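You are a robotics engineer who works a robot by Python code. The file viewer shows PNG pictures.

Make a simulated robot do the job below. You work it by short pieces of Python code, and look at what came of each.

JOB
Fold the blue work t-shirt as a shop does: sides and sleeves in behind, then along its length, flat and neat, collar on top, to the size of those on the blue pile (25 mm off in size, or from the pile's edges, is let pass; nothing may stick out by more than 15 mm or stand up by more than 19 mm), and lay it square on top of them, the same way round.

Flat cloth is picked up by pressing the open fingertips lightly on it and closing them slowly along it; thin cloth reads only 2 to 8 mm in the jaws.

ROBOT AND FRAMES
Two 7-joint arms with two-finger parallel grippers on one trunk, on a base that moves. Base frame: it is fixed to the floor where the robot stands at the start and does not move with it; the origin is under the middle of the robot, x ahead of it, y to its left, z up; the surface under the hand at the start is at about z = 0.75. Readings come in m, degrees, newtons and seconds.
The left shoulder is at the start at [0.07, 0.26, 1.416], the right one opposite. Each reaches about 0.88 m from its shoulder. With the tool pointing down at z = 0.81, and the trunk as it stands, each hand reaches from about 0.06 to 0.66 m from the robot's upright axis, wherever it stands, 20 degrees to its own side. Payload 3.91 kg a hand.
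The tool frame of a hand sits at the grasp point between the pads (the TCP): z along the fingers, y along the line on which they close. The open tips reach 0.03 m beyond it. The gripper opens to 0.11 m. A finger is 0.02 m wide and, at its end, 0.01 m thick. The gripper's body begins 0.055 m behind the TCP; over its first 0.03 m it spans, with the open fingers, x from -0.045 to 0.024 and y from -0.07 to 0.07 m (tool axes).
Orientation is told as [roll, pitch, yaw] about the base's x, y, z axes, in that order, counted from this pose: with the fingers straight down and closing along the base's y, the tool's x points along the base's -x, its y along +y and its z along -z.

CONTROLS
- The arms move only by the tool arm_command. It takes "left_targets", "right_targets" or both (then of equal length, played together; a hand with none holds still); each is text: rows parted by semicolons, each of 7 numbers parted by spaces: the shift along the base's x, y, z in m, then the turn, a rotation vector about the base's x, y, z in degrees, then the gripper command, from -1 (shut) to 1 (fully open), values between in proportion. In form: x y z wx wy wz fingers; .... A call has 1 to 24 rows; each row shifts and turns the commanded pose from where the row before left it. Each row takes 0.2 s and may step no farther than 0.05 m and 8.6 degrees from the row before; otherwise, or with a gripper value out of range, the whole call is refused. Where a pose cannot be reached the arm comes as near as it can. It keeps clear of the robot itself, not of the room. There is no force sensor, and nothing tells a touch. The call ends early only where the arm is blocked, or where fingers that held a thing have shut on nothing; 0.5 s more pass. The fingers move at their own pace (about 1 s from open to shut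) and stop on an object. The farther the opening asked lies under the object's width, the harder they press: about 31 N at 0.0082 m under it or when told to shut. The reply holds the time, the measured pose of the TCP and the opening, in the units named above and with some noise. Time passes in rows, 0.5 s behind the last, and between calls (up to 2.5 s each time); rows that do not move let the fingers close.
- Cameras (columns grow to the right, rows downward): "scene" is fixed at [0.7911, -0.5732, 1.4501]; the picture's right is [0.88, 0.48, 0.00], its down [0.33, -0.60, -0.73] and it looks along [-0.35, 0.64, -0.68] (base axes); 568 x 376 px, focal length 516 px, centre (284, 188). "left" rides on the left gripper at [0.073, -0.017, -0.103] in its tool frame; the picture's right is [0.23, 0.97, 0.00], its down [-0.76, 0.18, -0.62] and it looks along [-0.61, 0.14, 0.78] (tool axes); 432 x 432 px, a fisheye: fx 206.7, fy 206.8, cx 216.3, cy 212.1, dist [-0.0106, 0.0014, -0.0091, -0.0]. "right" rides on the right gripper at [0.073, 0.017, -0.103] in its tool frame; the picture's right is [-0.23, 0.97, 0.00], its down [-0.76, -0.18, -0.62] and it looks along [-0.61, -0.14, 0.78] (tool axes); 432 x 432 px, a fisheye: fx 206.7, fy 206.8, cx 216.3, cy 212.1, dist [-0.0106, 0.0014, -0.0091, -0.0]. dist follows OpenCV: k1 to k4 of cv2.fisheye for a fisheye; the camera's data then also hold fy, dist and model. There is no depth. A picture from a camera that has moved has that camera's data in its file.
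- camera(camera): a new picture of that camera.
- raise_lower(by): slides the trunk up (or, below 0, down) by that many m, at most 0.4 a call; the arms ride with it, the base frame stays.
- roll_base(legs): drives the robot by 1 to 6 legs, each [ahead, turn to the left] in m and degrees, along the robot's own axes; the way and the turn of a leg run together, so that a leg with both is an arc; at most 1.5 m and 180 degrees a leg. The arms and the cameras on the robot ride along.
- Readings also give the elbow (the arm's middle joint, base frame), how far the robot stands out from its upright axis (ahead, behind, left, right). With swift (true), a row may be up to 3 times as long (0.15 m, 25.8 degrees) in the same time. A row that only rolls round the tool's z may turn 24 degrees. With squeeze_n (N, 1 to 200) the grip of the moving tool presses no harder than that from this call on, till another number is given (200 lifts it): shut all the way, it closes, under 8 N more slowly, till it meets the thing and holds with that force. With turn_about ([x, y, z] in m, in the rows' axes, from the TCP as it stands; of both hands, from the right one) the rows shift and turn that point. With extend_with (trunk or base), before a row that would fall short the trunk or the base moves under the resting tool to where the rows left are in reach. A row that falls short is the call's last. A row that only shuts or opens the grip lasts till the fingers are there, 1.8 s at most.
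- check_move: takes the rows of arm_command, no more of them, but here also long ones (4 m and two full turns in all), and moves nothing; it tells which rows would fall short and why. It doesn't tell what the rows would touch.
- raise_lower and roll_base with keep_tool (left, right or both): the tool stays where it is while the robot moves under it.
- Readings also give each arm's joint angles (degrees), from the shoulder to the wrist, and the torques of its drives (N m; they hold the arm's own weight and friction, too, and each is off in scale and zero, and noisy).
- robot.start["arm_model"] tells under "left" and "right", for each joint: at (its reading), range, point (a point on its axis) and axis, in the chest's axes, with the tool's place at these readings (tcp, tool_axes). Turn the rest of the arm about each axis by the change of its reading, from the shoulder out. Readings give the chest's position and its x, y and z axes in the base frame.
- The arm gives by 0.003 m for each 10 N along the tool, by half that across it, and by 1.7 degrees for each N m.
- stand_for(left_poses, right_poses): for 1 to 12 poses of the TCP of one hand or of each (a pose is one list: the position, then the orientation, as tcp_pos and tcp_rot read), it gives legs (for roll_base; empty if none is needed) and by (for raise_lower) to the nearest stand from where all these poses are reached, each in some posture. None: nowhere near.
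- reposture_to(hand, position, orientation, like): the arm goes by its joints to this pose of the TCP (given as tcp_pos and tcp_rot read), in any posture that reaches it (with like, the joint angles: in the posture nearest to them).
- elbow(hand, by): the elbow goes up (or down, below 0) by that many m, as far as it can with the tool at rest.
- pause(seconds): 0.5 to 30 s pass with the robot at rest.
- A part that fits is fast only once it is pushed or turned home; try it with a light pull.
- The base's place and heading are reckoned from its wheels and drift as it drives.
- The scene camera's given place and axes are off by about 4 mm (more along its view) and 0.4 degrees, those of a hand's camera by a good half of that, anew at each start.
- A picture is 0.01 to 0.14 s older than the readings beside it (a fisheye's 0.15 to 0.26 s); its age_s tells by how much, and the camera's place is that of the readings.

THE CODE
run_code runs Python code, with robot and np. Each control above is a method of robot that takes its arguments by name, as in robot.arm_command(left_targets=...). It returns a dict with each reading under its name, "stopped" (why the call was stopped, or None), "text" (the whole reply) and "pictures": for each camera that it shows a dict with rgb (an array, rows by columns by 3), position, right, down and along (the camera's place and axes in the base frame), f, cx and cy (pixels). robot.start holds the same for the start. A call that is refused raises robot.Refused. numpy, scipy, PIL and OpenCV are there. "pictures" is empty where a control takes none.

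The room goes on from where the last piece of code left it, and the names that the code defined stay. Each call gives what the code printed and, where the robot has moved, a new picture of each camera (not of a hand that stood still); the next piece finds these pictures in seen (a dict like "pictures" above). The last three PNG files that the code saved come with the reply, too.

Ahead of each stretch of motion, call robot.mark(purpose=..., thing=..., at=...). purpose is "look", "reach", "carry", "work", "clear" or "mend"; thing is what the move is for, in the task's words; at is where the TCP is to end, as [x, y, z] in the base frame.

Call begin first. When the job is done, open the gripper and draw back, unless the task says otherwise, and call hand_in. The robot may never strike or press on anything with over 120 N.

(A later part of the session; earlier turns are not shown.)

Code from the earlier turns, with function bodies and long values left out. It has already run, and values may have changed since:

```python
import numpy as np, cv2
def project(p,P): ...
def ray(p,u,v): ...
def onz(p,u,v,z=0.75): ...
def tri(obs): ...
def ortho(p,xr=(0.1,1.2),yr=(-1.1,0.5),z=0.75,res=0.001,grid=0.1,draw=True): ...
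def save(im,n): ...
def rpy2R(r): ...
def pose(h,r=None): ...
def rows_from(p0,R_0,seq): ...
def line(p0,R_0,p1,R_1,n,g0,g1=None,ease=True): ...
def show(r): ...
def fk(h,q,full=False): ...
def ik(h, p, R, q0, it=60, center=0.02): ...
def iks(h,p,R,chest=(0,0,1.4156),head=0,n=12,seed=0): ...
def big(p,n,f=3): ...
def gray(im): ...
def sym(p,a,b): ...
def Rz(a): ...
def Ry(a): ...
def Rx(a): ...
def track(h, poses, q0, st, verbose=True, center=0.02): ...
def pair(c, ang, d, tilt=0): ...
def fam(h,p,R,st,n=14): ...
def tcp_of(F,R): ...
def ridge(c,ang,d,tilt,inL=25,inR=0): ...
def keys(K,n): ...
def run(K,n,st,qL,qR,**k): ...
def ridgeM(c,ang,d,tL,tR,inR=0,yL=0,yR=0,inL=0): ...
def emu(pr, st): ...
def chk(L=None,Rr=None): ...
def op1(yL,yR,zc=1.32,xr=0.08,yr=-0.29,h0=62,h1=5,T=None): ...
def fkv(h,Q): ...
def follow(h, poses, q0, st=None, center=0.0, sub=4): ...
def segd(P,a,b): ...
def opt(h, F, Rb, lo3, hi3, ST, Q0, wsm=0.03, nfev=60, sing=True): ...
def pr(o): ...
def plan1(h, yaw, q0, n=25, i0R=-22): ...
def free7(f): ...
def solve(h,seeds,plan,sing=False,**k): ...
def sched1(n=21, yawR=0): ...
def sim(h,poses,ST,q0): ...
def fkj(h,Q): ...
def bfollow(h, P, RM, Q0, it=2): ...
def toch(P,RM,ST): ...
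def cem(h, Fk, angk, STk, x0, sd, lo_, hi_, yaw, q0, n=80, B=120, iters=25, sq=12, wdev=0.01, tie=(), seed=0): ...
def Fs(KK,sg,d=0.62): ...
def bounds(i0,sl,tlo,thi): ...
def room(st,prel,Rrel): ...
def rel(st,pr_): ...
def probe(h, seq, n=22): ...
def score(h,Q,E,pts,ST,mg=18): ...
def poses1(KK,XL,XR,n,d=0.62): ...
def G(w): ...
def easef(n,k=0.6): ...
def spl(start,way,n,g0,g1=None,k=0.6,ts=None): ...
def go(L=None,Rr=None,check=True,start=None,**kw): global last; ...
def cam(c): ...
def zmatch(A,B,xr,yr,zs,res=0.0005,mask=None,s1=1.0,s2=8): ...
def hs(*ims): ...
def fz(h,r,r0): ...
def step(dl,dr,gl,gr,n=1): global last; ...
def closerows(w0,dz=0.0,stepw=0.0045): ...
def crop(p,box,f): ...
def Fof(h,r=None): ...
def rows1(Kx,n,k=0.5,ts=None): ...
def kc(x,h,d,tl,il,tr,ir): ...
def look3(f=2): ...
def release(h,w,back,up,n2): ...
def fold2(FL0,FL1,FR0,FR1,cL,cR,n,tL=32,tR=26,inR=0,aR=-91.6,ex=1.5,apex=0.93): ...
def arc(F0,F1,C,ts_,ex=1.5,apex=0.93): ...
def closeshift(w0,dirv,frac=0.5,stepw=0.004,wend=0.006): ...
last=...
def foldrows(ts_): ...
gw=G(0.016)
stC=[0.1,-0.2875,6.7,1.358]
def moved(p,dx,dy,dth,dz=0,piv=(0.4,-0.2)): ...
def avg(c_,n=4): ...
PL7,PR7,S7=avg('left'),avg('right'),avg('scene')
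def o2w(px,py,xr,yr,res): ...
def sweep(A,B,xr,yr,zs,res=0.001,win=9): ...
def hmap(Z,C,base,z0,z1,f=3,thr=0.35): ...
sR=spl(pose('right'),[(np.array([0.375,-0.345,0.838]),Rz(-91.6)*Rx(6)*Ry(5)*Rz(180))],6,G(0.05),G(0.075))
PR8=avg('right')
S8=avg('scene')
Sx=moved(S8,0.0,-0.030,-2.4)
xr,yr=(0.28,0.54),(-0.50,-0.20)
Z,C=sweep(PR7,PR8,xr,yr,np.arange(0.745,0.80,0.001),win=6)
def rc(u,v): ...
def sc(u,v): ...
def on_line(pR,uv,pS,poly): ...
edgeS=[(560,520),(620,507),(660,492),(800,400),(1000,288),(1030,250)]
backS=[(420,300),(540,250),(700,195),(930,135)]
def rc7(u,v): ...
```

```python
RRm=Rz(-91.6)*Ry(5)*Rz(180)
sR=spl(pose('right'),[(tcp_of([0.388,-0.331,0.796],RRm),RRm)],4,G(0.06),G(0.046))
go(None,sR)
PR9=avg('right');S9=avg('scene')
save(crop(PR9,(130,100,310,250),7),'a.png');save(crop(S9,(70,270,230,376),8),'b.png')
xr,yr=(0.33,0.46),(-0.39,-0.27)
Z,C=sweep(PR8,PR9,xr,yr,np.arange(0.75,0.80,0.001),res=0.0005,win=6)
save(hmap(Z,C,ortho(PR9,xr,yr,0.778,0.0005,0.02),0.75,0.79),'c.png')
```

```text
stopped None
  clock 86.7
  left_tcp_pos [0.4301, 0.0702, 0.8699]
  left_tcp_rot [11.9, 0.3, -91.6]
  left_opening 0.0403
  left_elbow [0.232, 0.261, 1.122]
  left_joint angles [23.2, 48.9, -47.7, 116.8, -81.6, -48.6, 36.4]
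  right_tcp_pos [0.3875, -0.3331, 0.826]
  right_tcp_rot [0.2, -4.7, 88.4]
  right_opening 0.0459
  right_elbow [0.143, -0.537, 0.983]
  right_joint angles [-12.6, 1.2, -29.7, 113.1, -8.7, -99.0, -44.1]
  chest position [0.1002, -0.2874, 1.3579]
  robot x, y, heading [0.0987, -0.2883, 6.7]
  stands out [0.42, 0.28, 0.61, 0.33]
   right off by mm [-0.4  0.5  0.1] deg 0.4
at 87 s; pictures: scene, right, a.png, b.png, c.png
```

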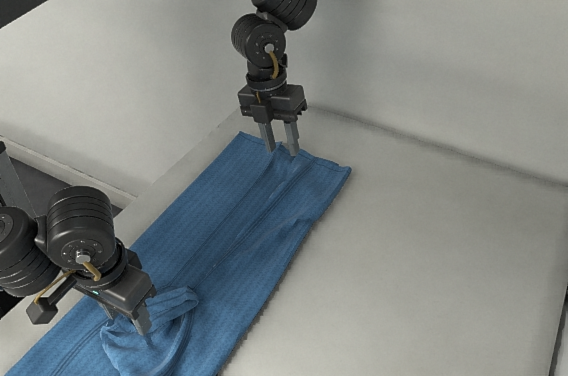

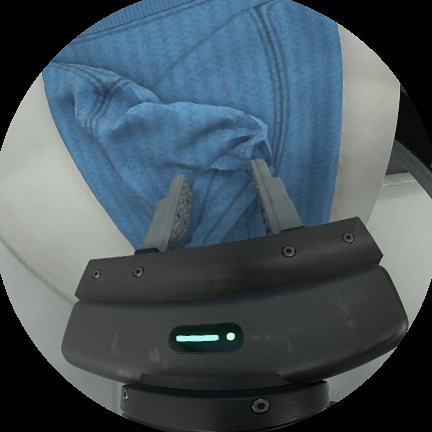

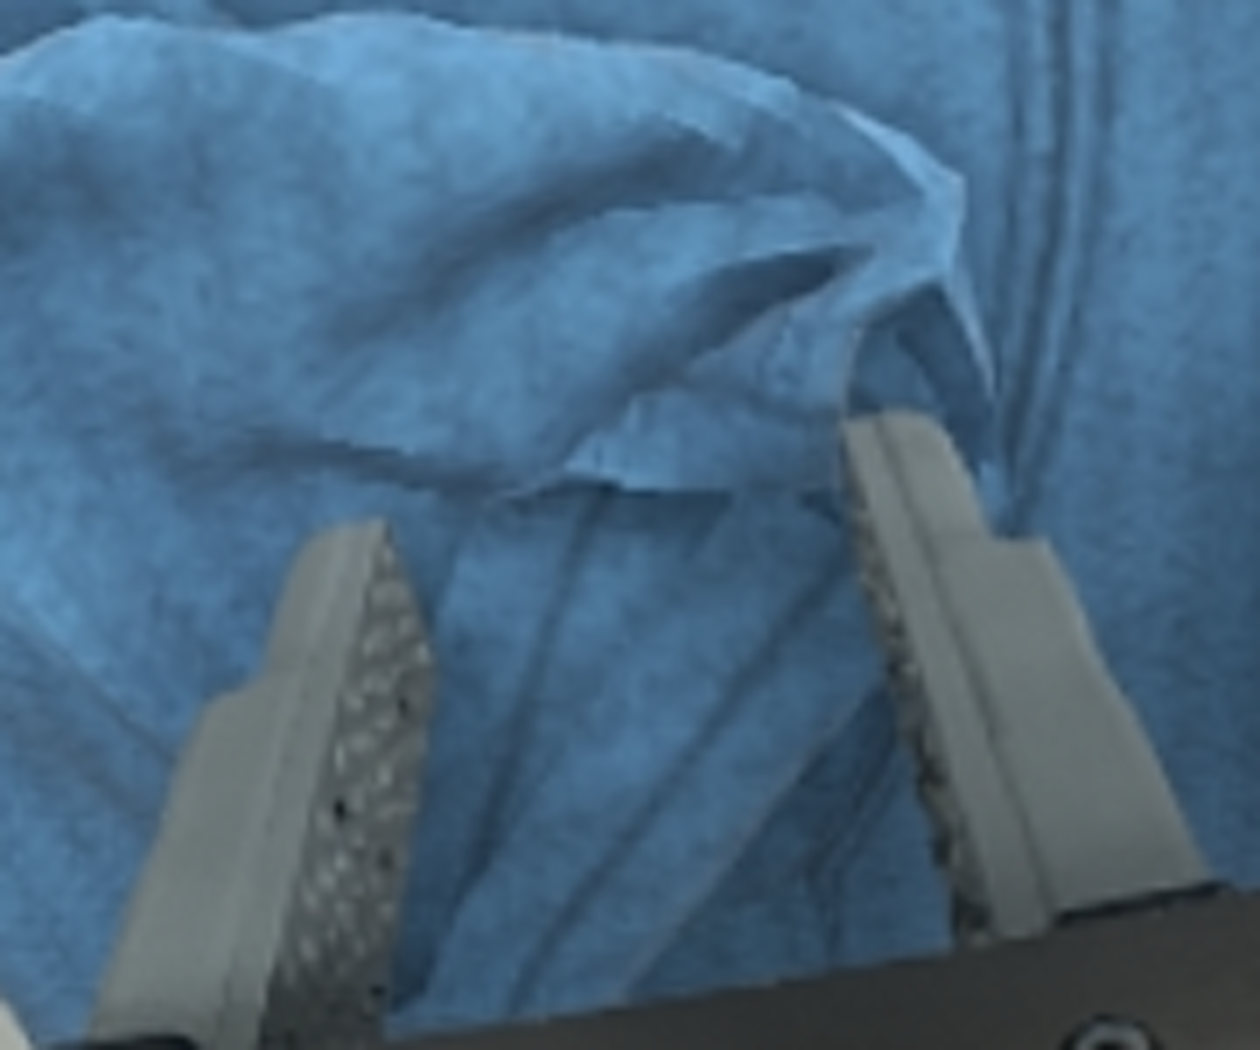

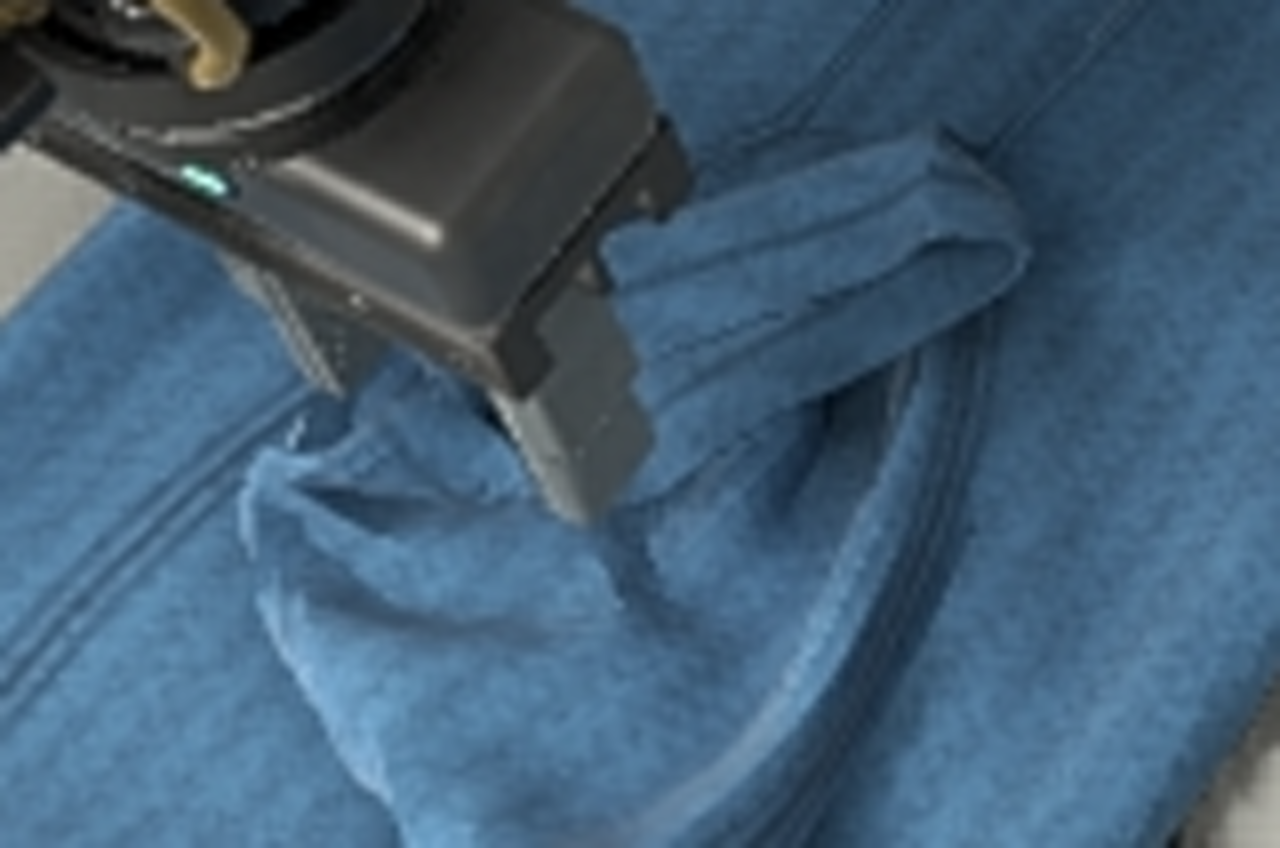

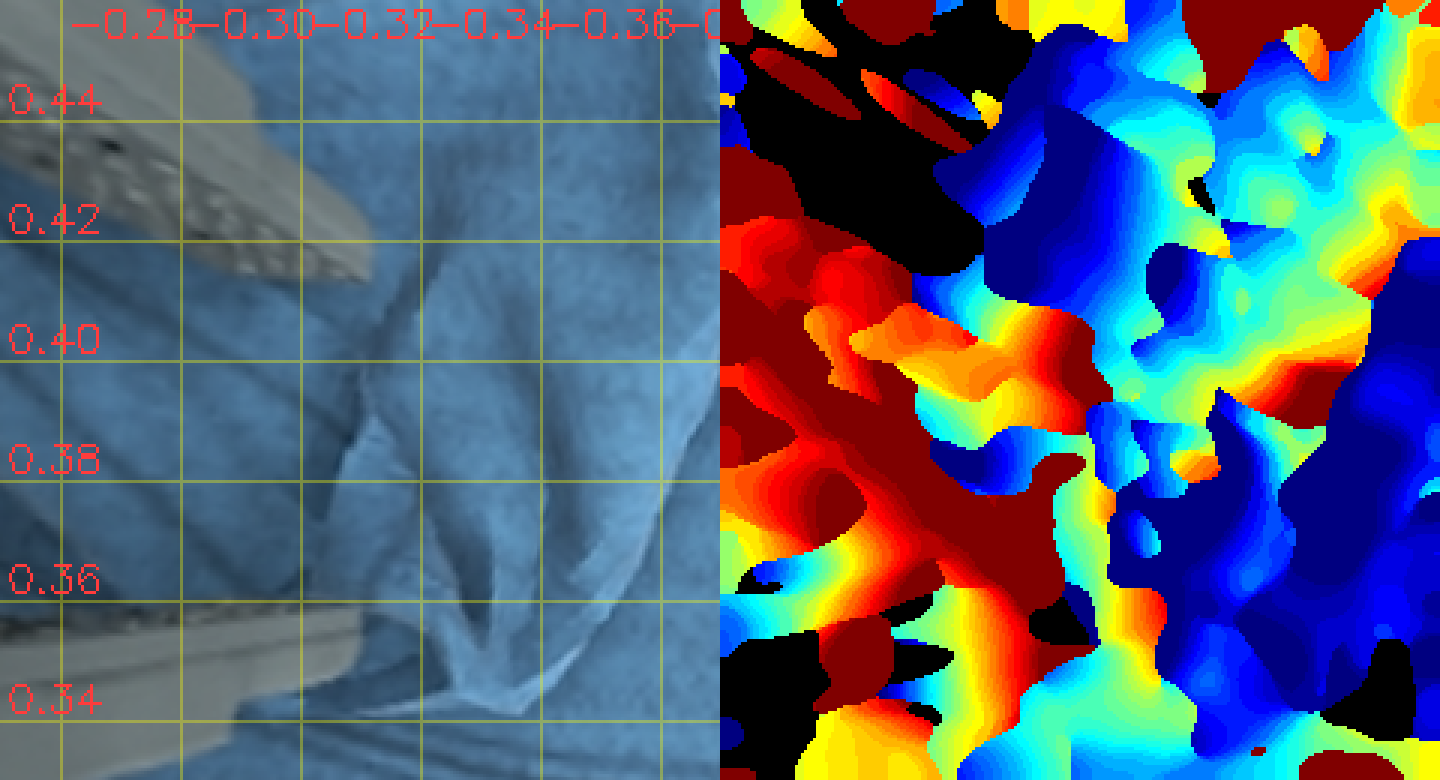

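```python
sR=spl(pose('right'),[(tcp_of([0.390,-0.331,0.7665],RRm),RRm)],4,G(0.046),k=0.9)
r_h=last;go(None,sR);print(fz('right',last,r_h))
last=robot.arm_command(right_targets=closeshift(0.046,[-1,0.028,0],frac=0.4));show(last)
b=avg('right',2);c=avg('scene',2)
save(crop(b,(130,100,310,250),6),'a.png');save(crop(c,(70,270,230,376),7),'b.png')
```

```text
stopped None
  clock 87.9
  left_tcp_pos [0.4301, 0.0702, 0.8699]
  left_tcp_rot [11.9, 0.3, -91.6]
  left_opening 0.0403
  left_elbow [0.232, 0.261, 1.122]
  left_joint angles [23.2, 48.9, -47.6, 116.8, -81.6, -48.6, 36.4]
  right_tcp_pos [0.3905, -0.3341, 0.7967]
  right_tcp_rot [-0.3, -4.8, 88.5]
  right_opening 0.0459
  right_elbow [0.146, -0.544, 0.982]
  right_joint angles [-12.2, 2.3, -30.0, 108.0, -8.8, -93.1, -43.4]
  chest position [0.1002, -0.2874, 1.3579]
  robot x, y, heading [0.0987, -0.2883, 6.7]
  stands out [0.42, 0.28, 0.61, 0.33]
   right off by mm [ 0.6 -0.5  0.3] deg 0.4
(0.8933975443890761, array([-0.7, -0.5,  0.2, -0.3, -0. ,  0.2,  0. ]))
stopped None
  clock 90.2
  left_tcp_pos [0.4301, 0.0701, 0.87]
  left_tcp_rot [11.9, 0.3, -91.6]
  left_opening 0.0403
  left_elbow [0.232, 0.261, 1.122]
  left_joint angles [23.2, 48.9, -47.6, 116.8, -81.6, -48.6, 36.4]
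  right_tcp_pos [0.3745, -0.3343, 0.7967]
  right_tcp_rot [0.0, -5.2, 88.4]
  right_opening 0.0017
  right_elbow [0.136, -0.551, 0.984]
  right_joint angles [-13.8, 3.3, -31.3, 109.4, -8.7, -92.7, -42.0]
  chest position [0.1002, -0.2876, 1.3579]
  robot x, y, heading [0.0987, -0.2883, 6.7]
  stands out [0.42, 0.28, 0.61, 0.34]
at 90 s; pictures: scene, right, a.png, b.png
```

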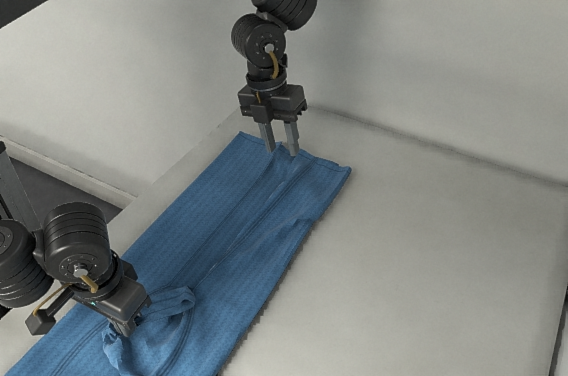

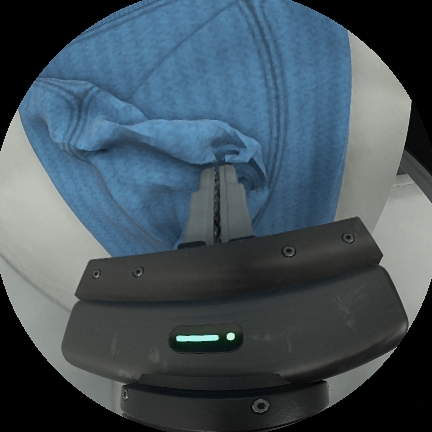

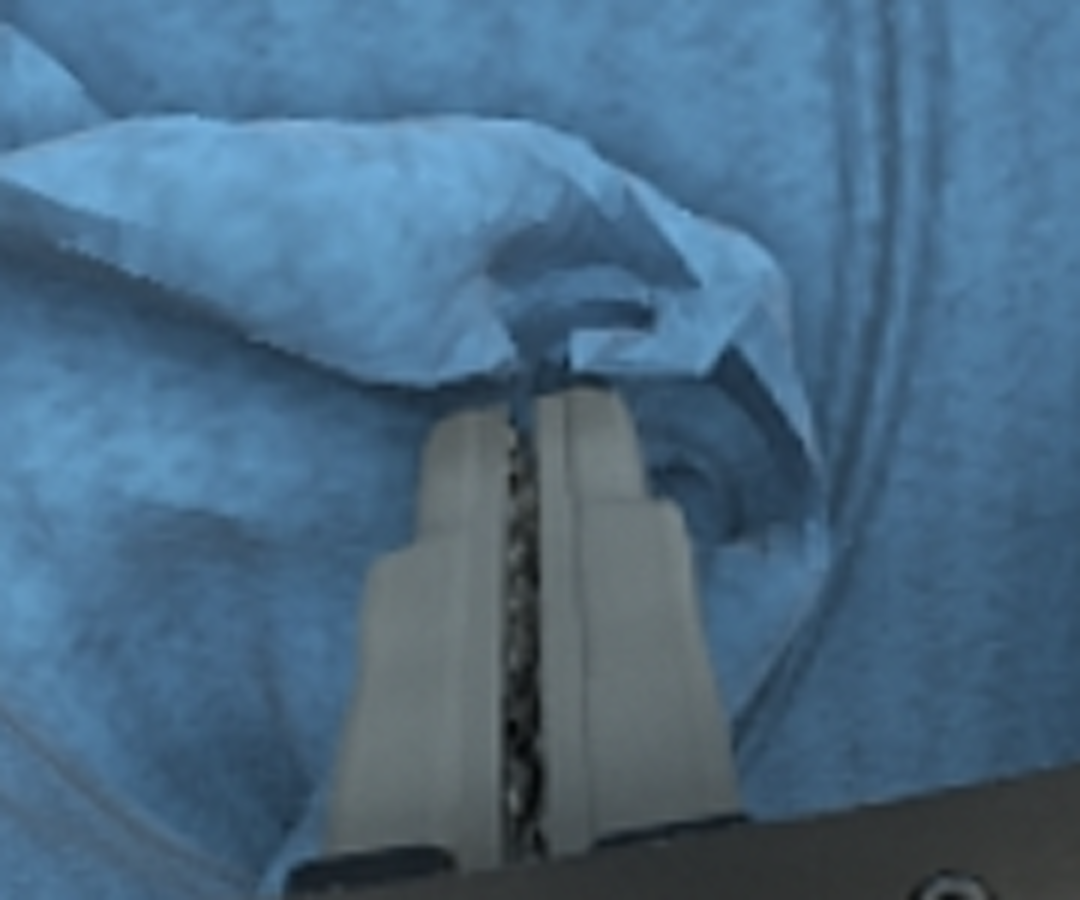

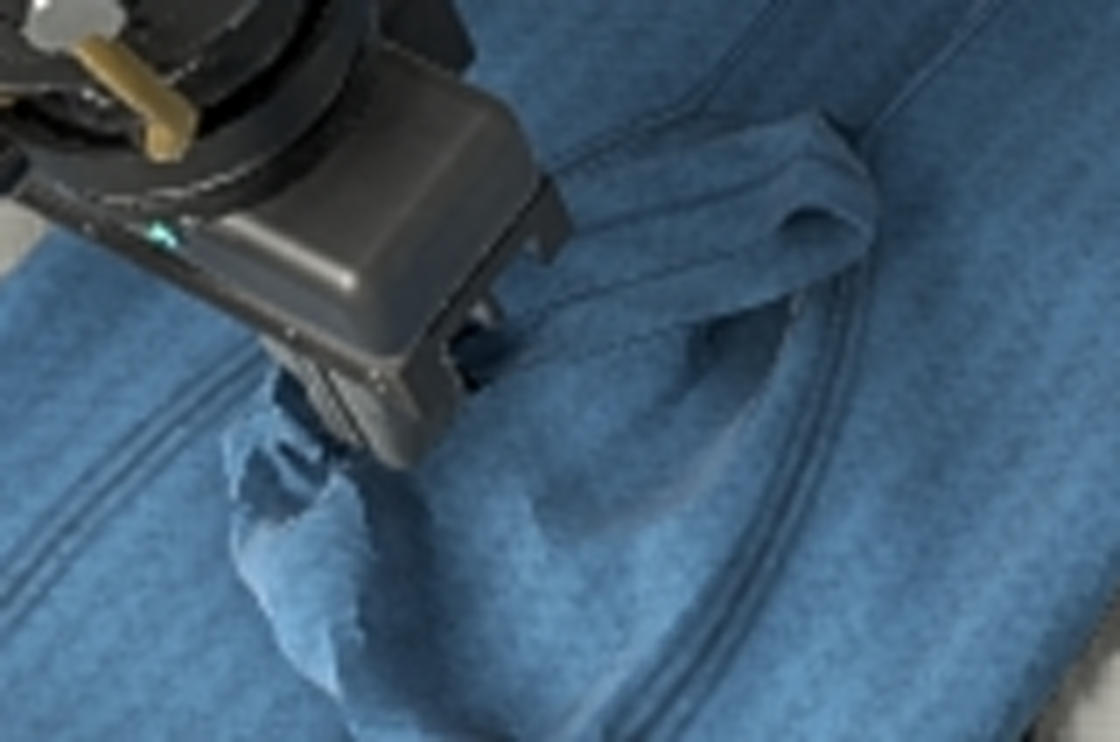

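```python
Rt=Rz(-91.6)*Rx(14)*Ry(5)*Rz(180)
sR=spl(pose('right'),[(tcp_of([0.362,-0.335,0.805],Rz(-91.6)*Rx(6)*Ry(5)*Rz(180)),Rz(-91.6)*Rx(6)*Ry(5)*Rz(180)),(tcp_of([0.332,-0.340,0.818],Rt),Rt)],8,-1)
sim('right',[sR[-1][:2]],stC,last['right_joint angles'])
robot.mark(purpose='mend',thing='draw the rumpled sleeve of the blue t-shirt flat',at=sR[-1][0].round(3).tolist())
go(None,sR)
b=avg('right',2);c=avg('scene',2)
save(crop(b,(40,20,340,260),4),'a.png');save(crop(c,(40,250,260,376),6),'b.png')
```

```text
r [ 0.32 -0.34  0.85] 6 [  5  25 -73 124 -14 -95   7] err 0 margin 20 el [ 0.26 -0.67  1.  ] rel [ 0.11 -0.39 -0.35]
stopped None
  clock 92.5
  left_tcp_pos [0.43, 0.0701, 0.87]
  left_tcp_rot [11.9, 0.3, -91.6]
  left_opening 0.0403
  left_elbow [0.232, 0.261, 1.122]
  left_joint angles [23.2, 48.9, -47.6, 116.8, -81.6, -48.6, 36.4]
  right_tcp_pos [0.3241, -0.3428, 0.8462]
  right_tcp_rot [-14.1, -4.5, 89.7]
  right_opening 0.0017
  right_elbow [0.243, -0.661, 1.001]
  right_joint angles [2.9, 24.0, -69.2, 123.8, -20.4, -95.3, 9.0]
  chest position [0.1001, -0.2877, 1.3579]
  robot x, y, heading [0.0987, -0.2883, 6.7]
  stands out [0.42, 0.28, 0.61, 0.46]
   right off by mm [-0.6 -0.4 -0.8] deg 0.4
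at 93 s; pictures: scene, right, a.png, b.png
```

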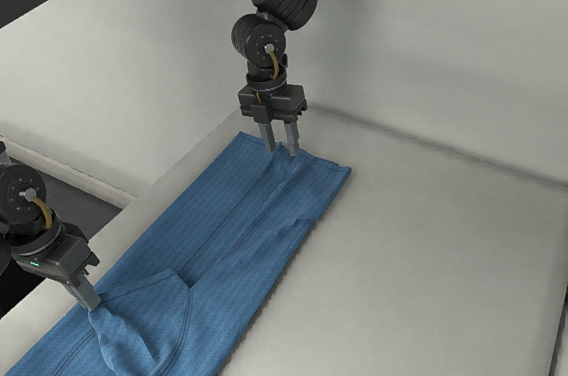

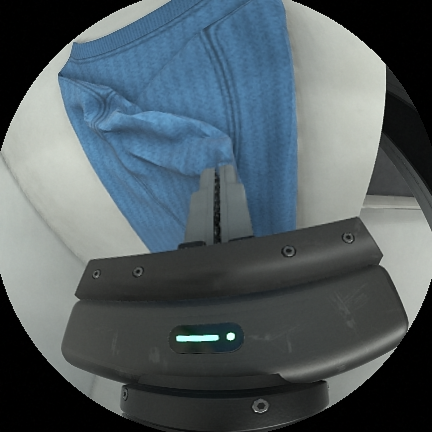

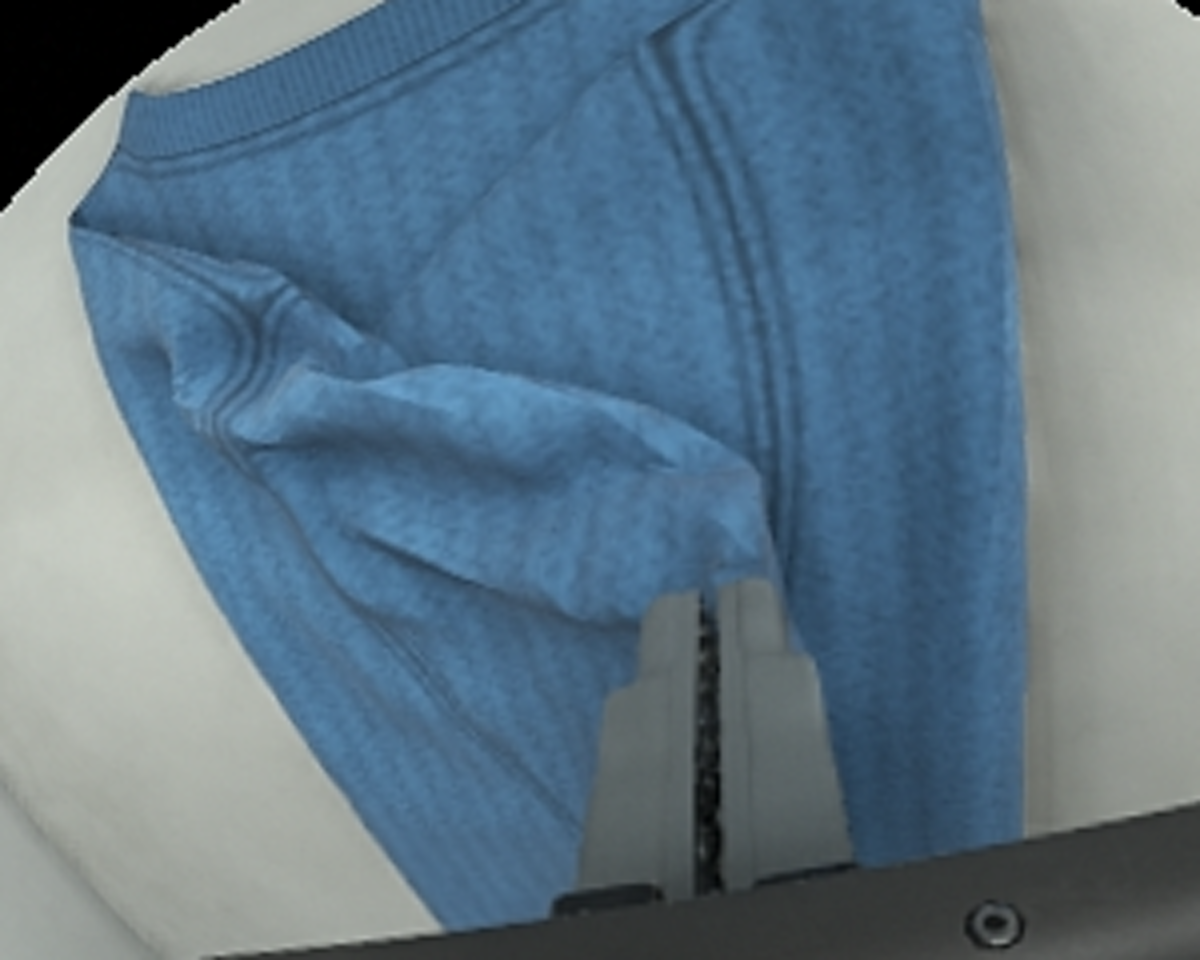

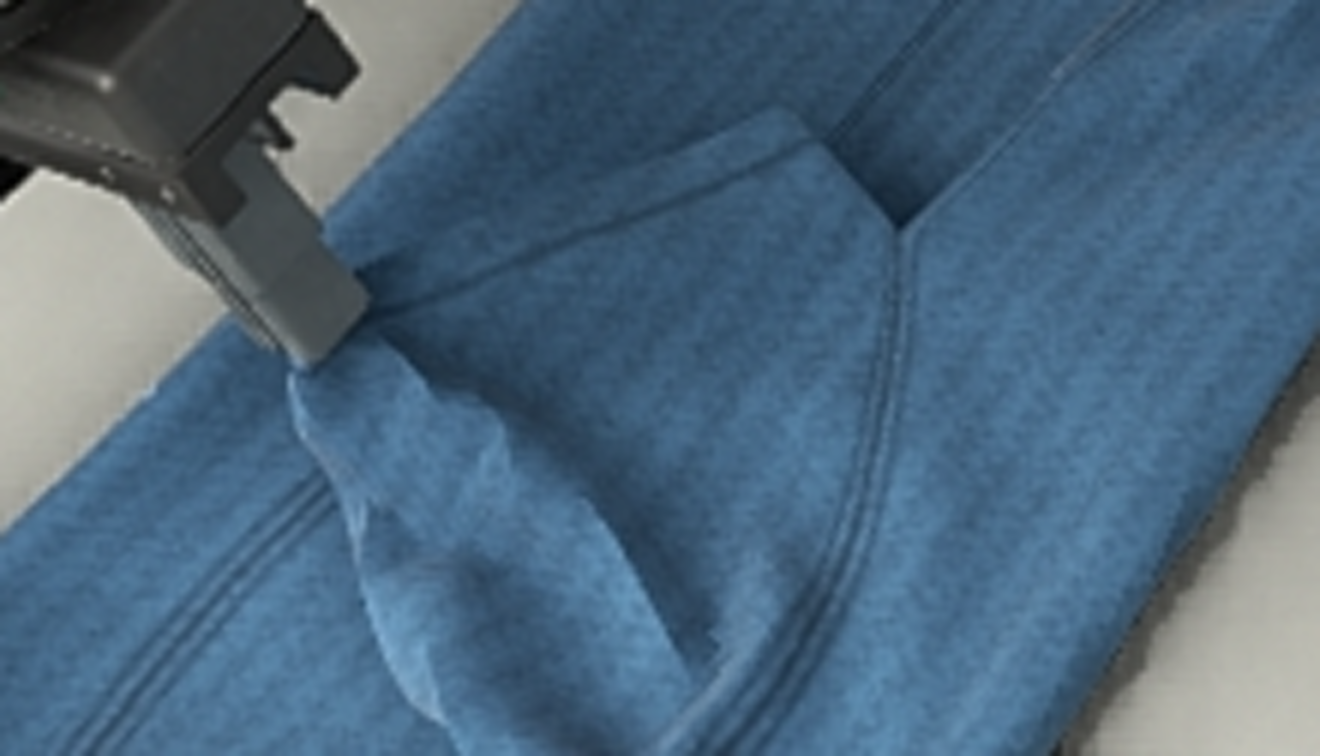

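```python
Rt=Rz(-91.6)*Rx(20)*Ry(5)*Rz(180)
sR=spl(pose('right'),[(tcp_of([0.312,-0.337,0.792],Rt),Rt),(tcp_of([0.304,-0.334,0.769],Rt),Rt)],6,-1)
p1=sR[-1][0]
sR+=[(p1+[-0.002,0,0],Rt,gw),(p1+[-0.004,0,0],Rt,gw),(p1+[-0.006,0,0],Rt,gw)]
Rj=Rz(-91.6-25)*Rx(4)*Rz(180)
sR+=spl(sR[-1][:2],[(p1+[-0.022,0,0.002],Rt),(p1+[-0.015,-0.008,0.035],Rz(-95)*Rx(16)*Ry(4)*Rz(180)),(np.array([0.36,-0.375,0.86]),Rz(-104)*Rx(10)*Rz(180)),(np.array([0.425,-0.40,0.85]),Rj)],14,gw,G(0.07),ts=[0,1,2,3.2,4.4])
sim('right',[x[:2] for x in sR[5::3]],stC,last['right_joint angles'])
go(None,sR)
PR10=avg('right',3);S10=avg('scene',2)
save(crop(PR10,(60,20,360,260),4),'a.png');save(crop(S10,(40,250,260,376),6),'b.png')
save(ortho(PR10,(0.24,0.56),(-0.54,-0.2),0.762,0.0003,0.02),'c.png')
```

```text
r [ 0.29 -0.34  0.8 ] 6 [  24   20 -103  114  -33  -92   53] err 0 margin 23 el [ 0.35 -0.62  1.02] rel [ 0.21 -0.36 -0.34]
r [ 0.29 -0.34  0.8 ] 6 [  24   20 -104  114  -33  -93   54] err 0 margin 22 el [ 0.35 -0.62  1.02] rel [ 0.21 -0.36 -0.34]
r [ 0.27 -0.34  0.8 ] 6 [  24   19 -106  114  -33  -94   56] err 0 margin 21 el [ 0.35 -0.61  1.02] rel [ 0.21 -0.35 -0.34]
r [ 0.28 -0.34  0.82] 6 [ 14  23 -92 120 -30 -98  41] err 0 margin 17 el [ 0.3  -0.64  1.01] rel [ 0.16 -0.38 -0.35]
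r [ 0.35 -0.37  0.86] 6 [  -3   22  -59  126   -8 -103   -2] err 0 margin 12 el [ 0.21 -0.65  1.  ] rel [ 0.07 -0.38 -0.36]
r [ 0.41 -0.39  0.86] 6 [  -6   15  -42  121    4 -105  -22] err 0 margin 10 el [ 0.19 -0.62  0.99] rel [ 0.05 -0.34 -0.37]
NOT RUN: right hand would fall short: row 18, 19, 20 (row 18: the arm would meet the robot's body; short by 0.012 m and 1.0 degrees; another posture of the arm reaches the last pose; with extend_with the robot looks for a place from which the rows are in reach)
at 93 s; pictures: scene, a.png, b.png, c.png
```

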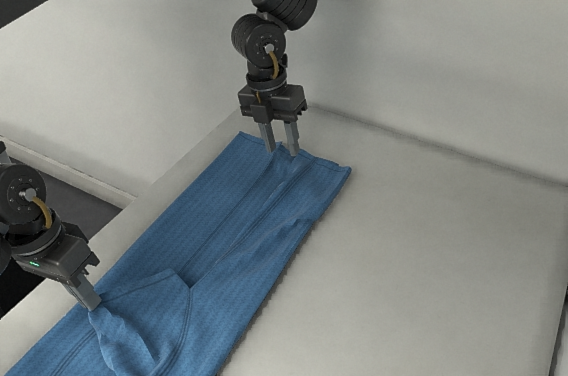

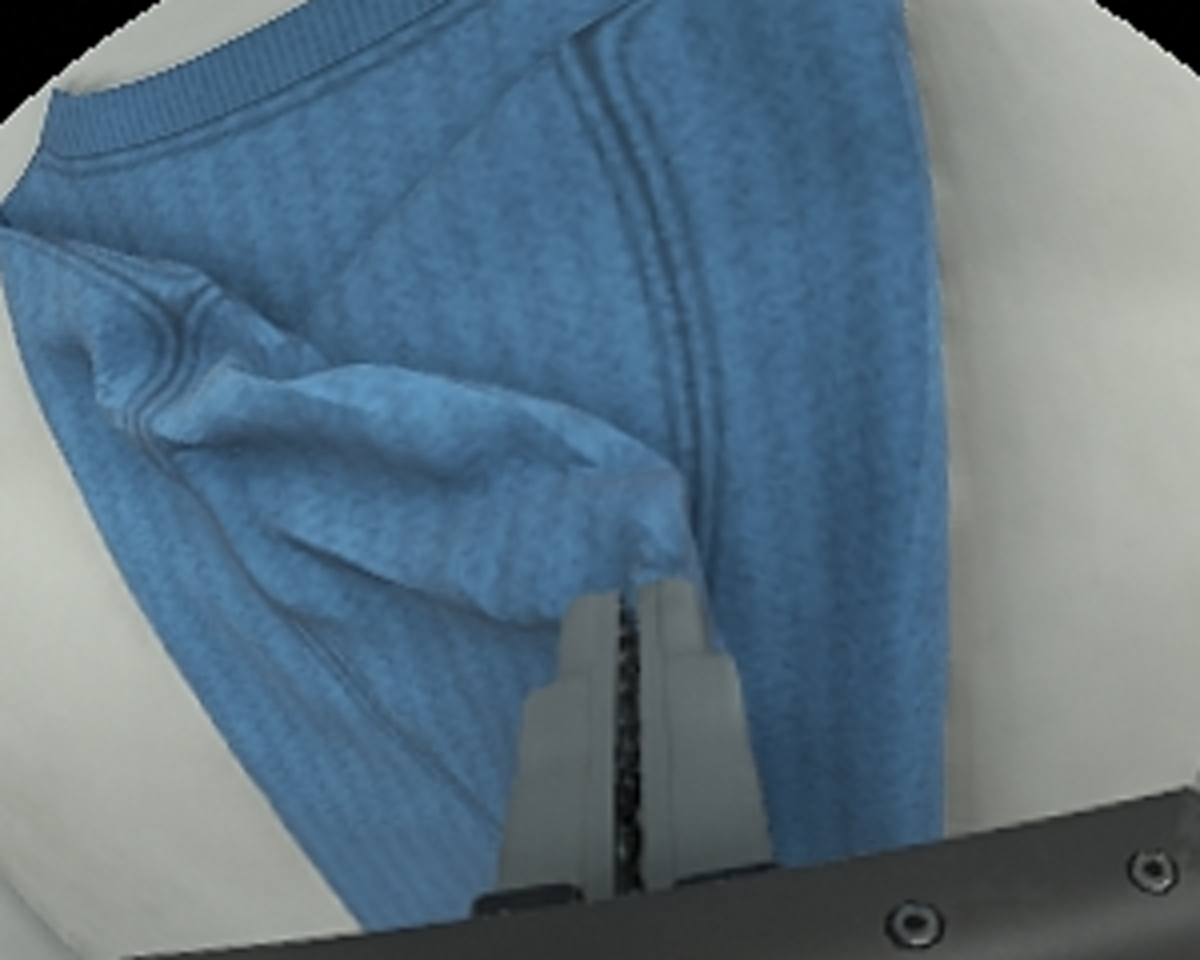

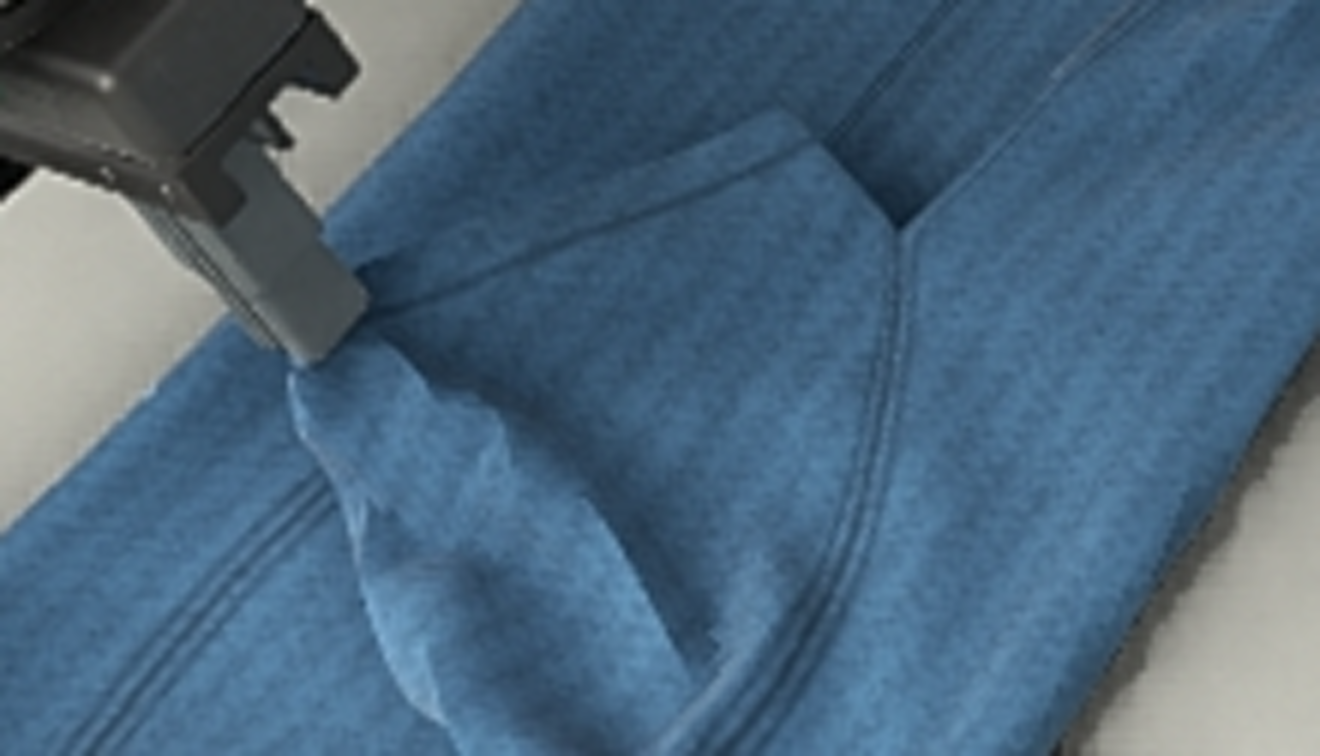

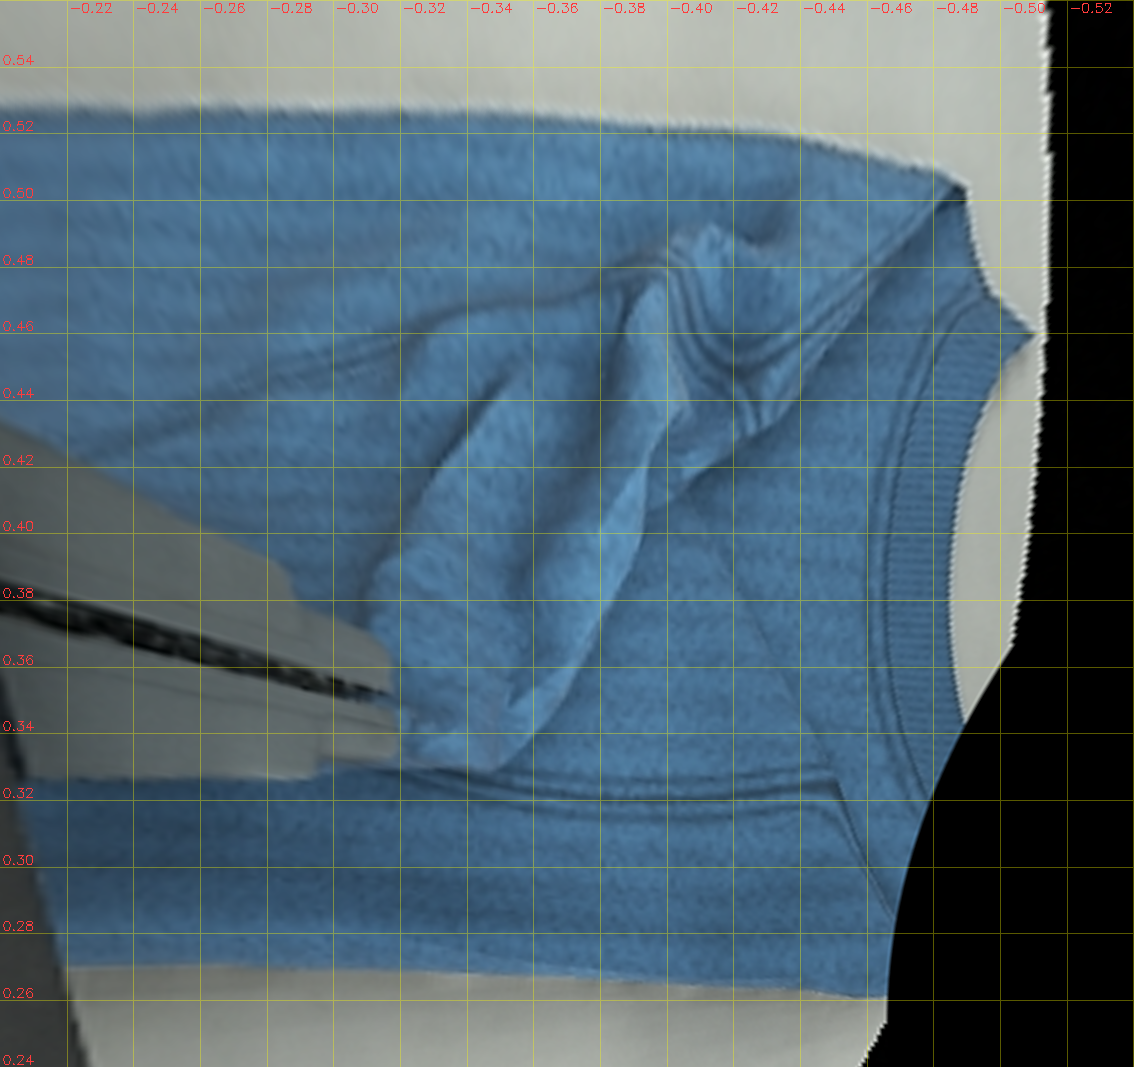

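```python
sR=spl(pose('right'),[(tcp_of([0.310,-0.337,0.792],Rt),Rt),(tcp_of([0.302,-0.335,0.769],Rt),Rt)],6,-1)
p1=sR[-1][0]
sR+=[(p1+[-0.002,0,0],Rt,gw),(p1+[-0.004,0,0],Rt,gw),(p1+[-0.006,0,0],Rt,gw)]
Rj=Rz(-91.6)*Rx(10)*Ry(5)*Rz(180)
sR+=spl(sR[-1][:2],[(p1+[-0.022,0,0.002],Rt),(p1+[-0.015,-0.008,0.035],Rz(-91.6)*Rx(18)*Ry(6)*Rz(180)),(np.array([0.35,-0.37,0.85]),Rz(-91.6)*Rx(15)*Ry(7)*Rz(180)),(np.array([0.41,-0.385,0.85]),Rj)],14,gw,G(0.08),ts=[0,1,2,3.2,4.4])
go(None,sR)
PR10=avg('right',3);S10=avg('scene',2)
save(crop(PR10,(60,20,360,260),4),'a.png');save(crop(S10,(40,250,260,376),6),'b.png')
save(ortho(PR10,(0.24,0.56),(-0.54,-0.2),0.762,0.0003,0.02),'c.png')
```

```text
stopped None
  clock 98.6
  left_tcp_pos [0.43, 0.0703, 0.8699]
  left_tcp_rot [11.9, 0.3, -91.6]
  left_opening 0.0403
  left_elbow [0.232, 0.261, 1.122]
  left_joint angles [23.2, 48.9, -47.6, 116.8, -81.6, -48.6, 36.4]
  right_tcp_pos [0.4107, -0.3842, 0.8501]
  right_tcp_rot [-10.2, -5.1, 89.3]
  right_opening 0.0805
  right_elbow [0.153, -0.612, 0.9879]
  right_joint angles [-12.3, 12.9, -34.4, 122.1, 0.8, -93.7, -46.3]
  chest position [0.1, -0.2873, 1.3579]
  robot x, y, heading [0.0987, -0.2883, 6.7]
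  stands out [0.42, 0.28, 0.61, 0.4]
   right off by mm [0.7 0.8 0.1] deg 0.2
at 99 s; pictures: scene, right, a.png, b.png, c.png
```

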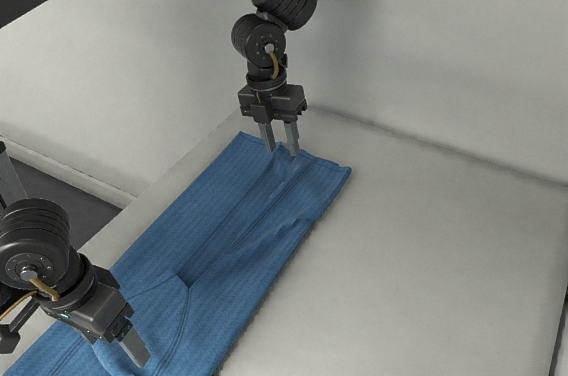

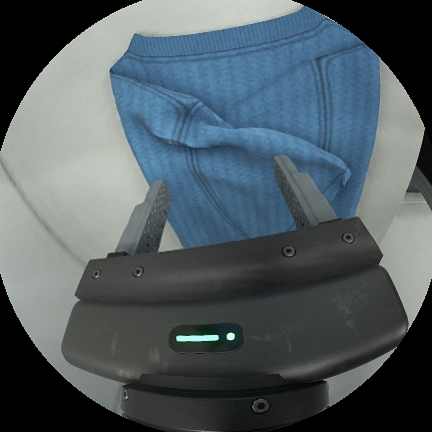

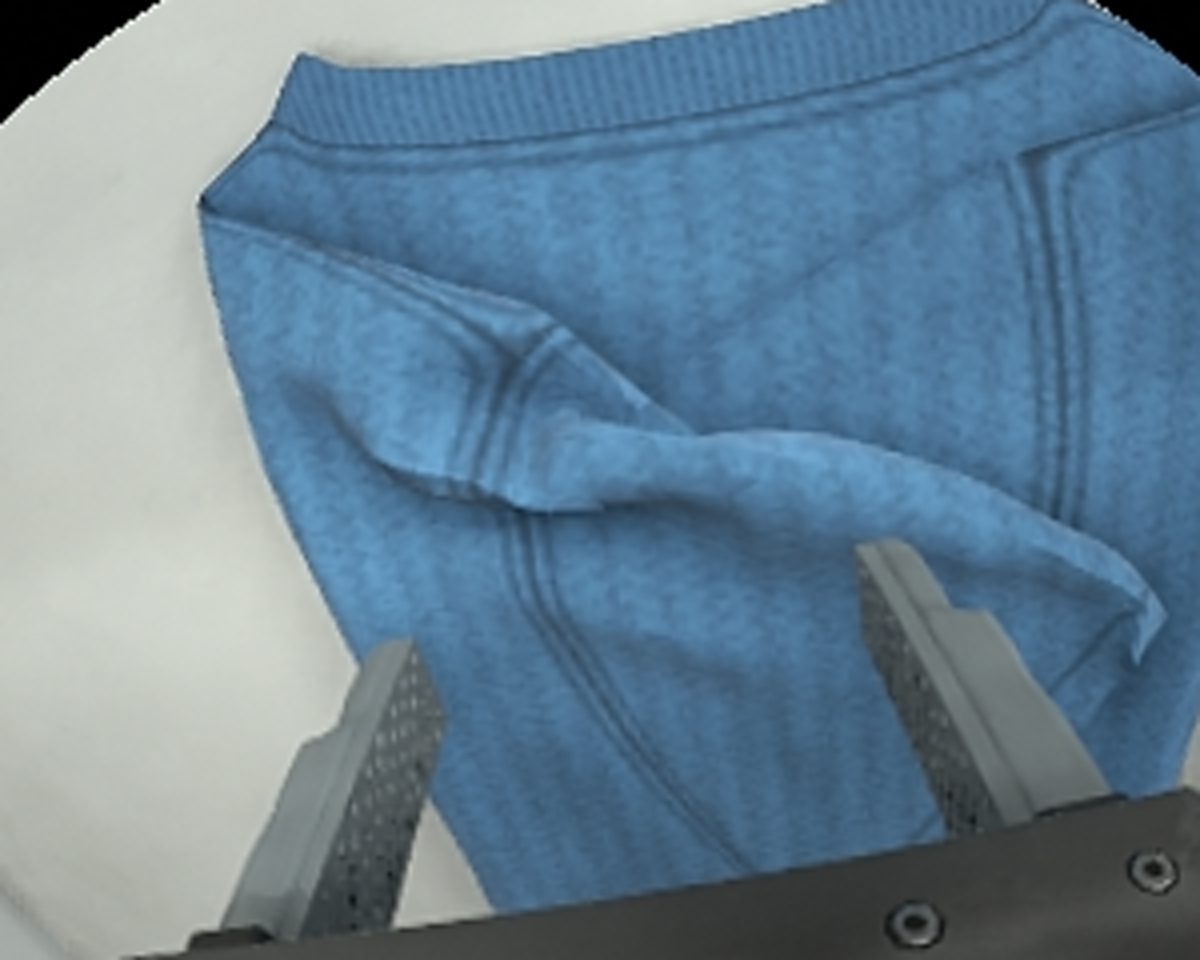

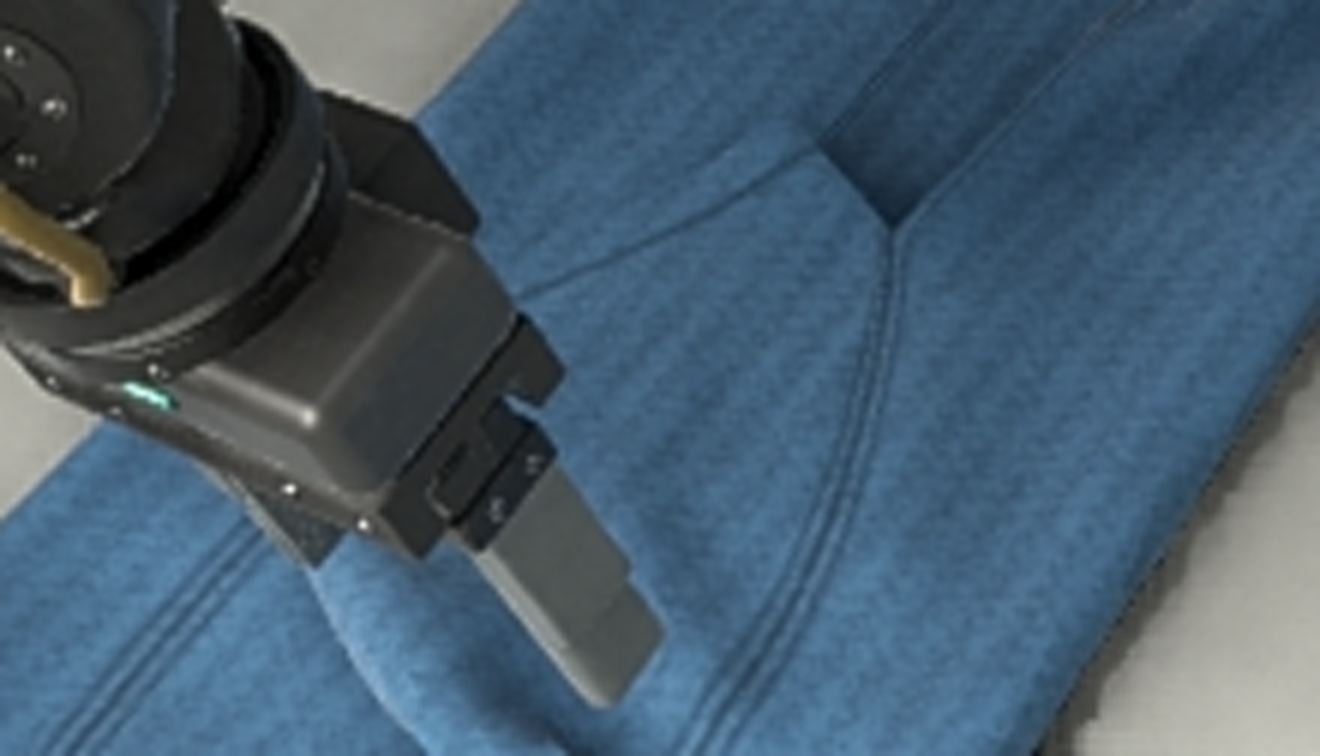

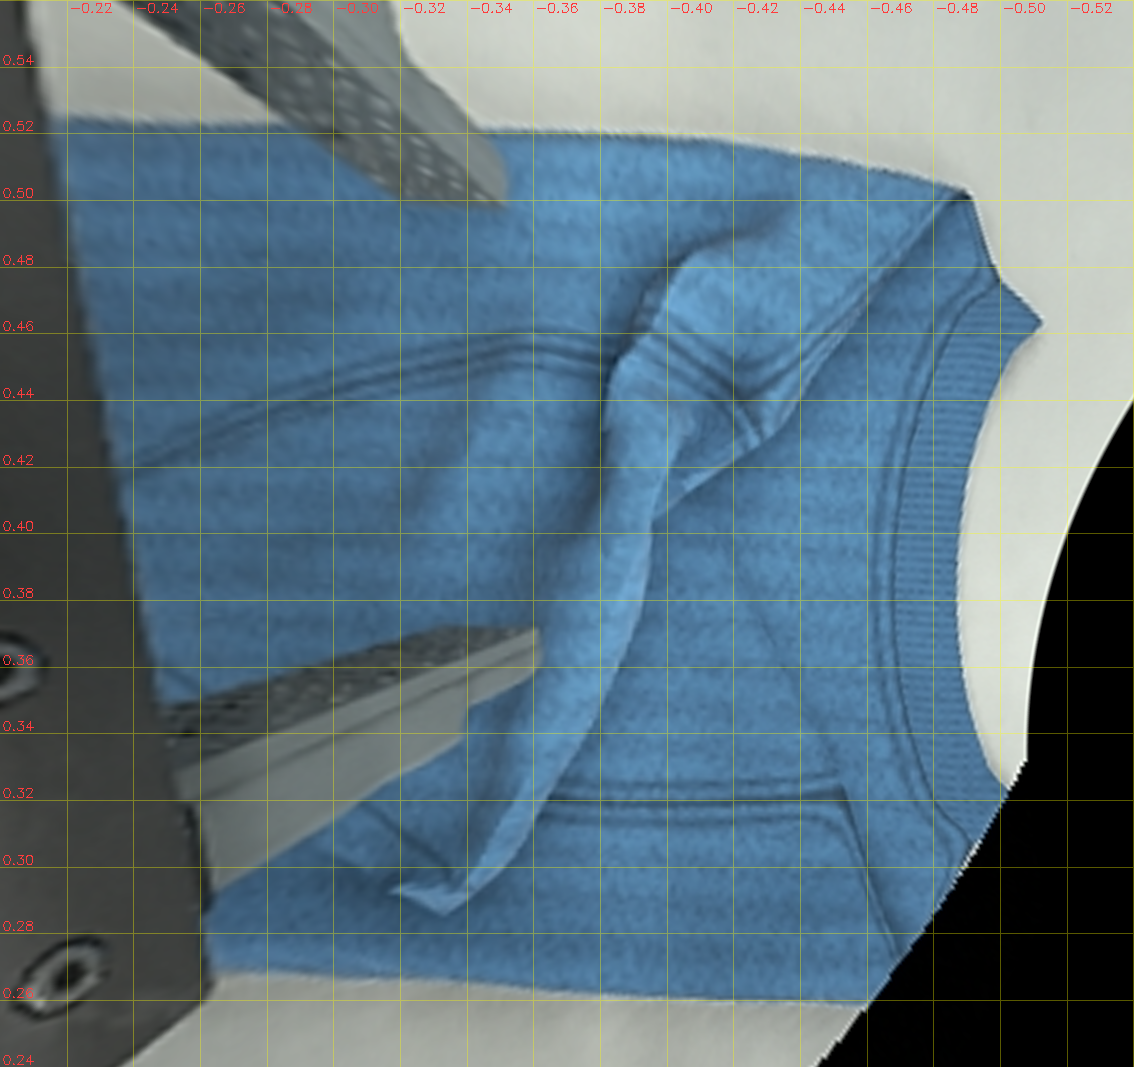

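```python
Rb=Rz(-91.6-8)*Ry(6)*Rz(180);gb=G(0.052)
way=[(tcp_of([0.437,-0.340,0.785],Rb),Rb),(tcp_of([0.437,-0.343,0.7625],Rb),Rb)]
sR=spl(pose('right'),way,6,G(0.065),gb)
way=[(tcp_of([0.432,-0.39,0.7615],Rb),Rb),(tcp_of([0.424,-0.44,0.7605],Rb),Rb),(tcp_of([0.42,-0.468,0.7605],Rb),Rb)]
sR+=spl(sR[-1][:2],way,11,gb,k=0.3)
Rh=Rz(-91.6)*Rx(8)*Ry(6)*Rz(180)
sR+=spl(sR[-1][:2],[(tcp_of([0.42,-0.474,0.785],Rb),Rb),(np.array([0.41,-0.42,0.86]),Rh)],7,gb,G(0.08))
robot.mark(purpose='mend',thing='smooth the sleeve of the blue t-shirt',at=[0.42,-0.47,0.79])
go(None,sR)
PR11=avg('right',3);S11=avg('scene',2)
save(crop(PR11,(60,20,360,260),4),'a.png');save(crop(S11,(40,250,260,376),6),'b.png')
save(ortho(PR11,(0.24,0.56),(-0.54,-0.2),0.760,0.0003,0.02),'c.png')
```

```text
stopped None
  clock 104.1
  left_tcp_pos [0.4299, 0.0702, 0.8699]
  left_tcp_rot [11.9, 0.3, -91.6]
  left_opening 0.0403
  left_elbow [0.232, 0.261, 1.122]
  left_joint angles [23.1, 48.9, -47.6, 116.7, -81.5, -48.7, 36.3]
  right_tcp_pos [0.4087, -0.4201, 0.8604]
  right_tcp_rot [-8.0, -5.9, 89.2]
  right_opening 0.0809
  right_elbow [0.098, -0.554, 0.993]
  right_joint angles [-20.1, 1.8, -14.6, 125.8, -6.8, -96.2, -61.5]
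  chest position [0.1, -0.2874, 1.3582]
  robot x, y, heading [0.0987, -0.2883, 6.7]
  stands out [0.42, 0.28, 0.61, 0.33]
   right off by mm [-1.3 -0.1  0.4] deg 0.1
at 104 s; pictures: scene, right, a.png, b.png, c.png
```

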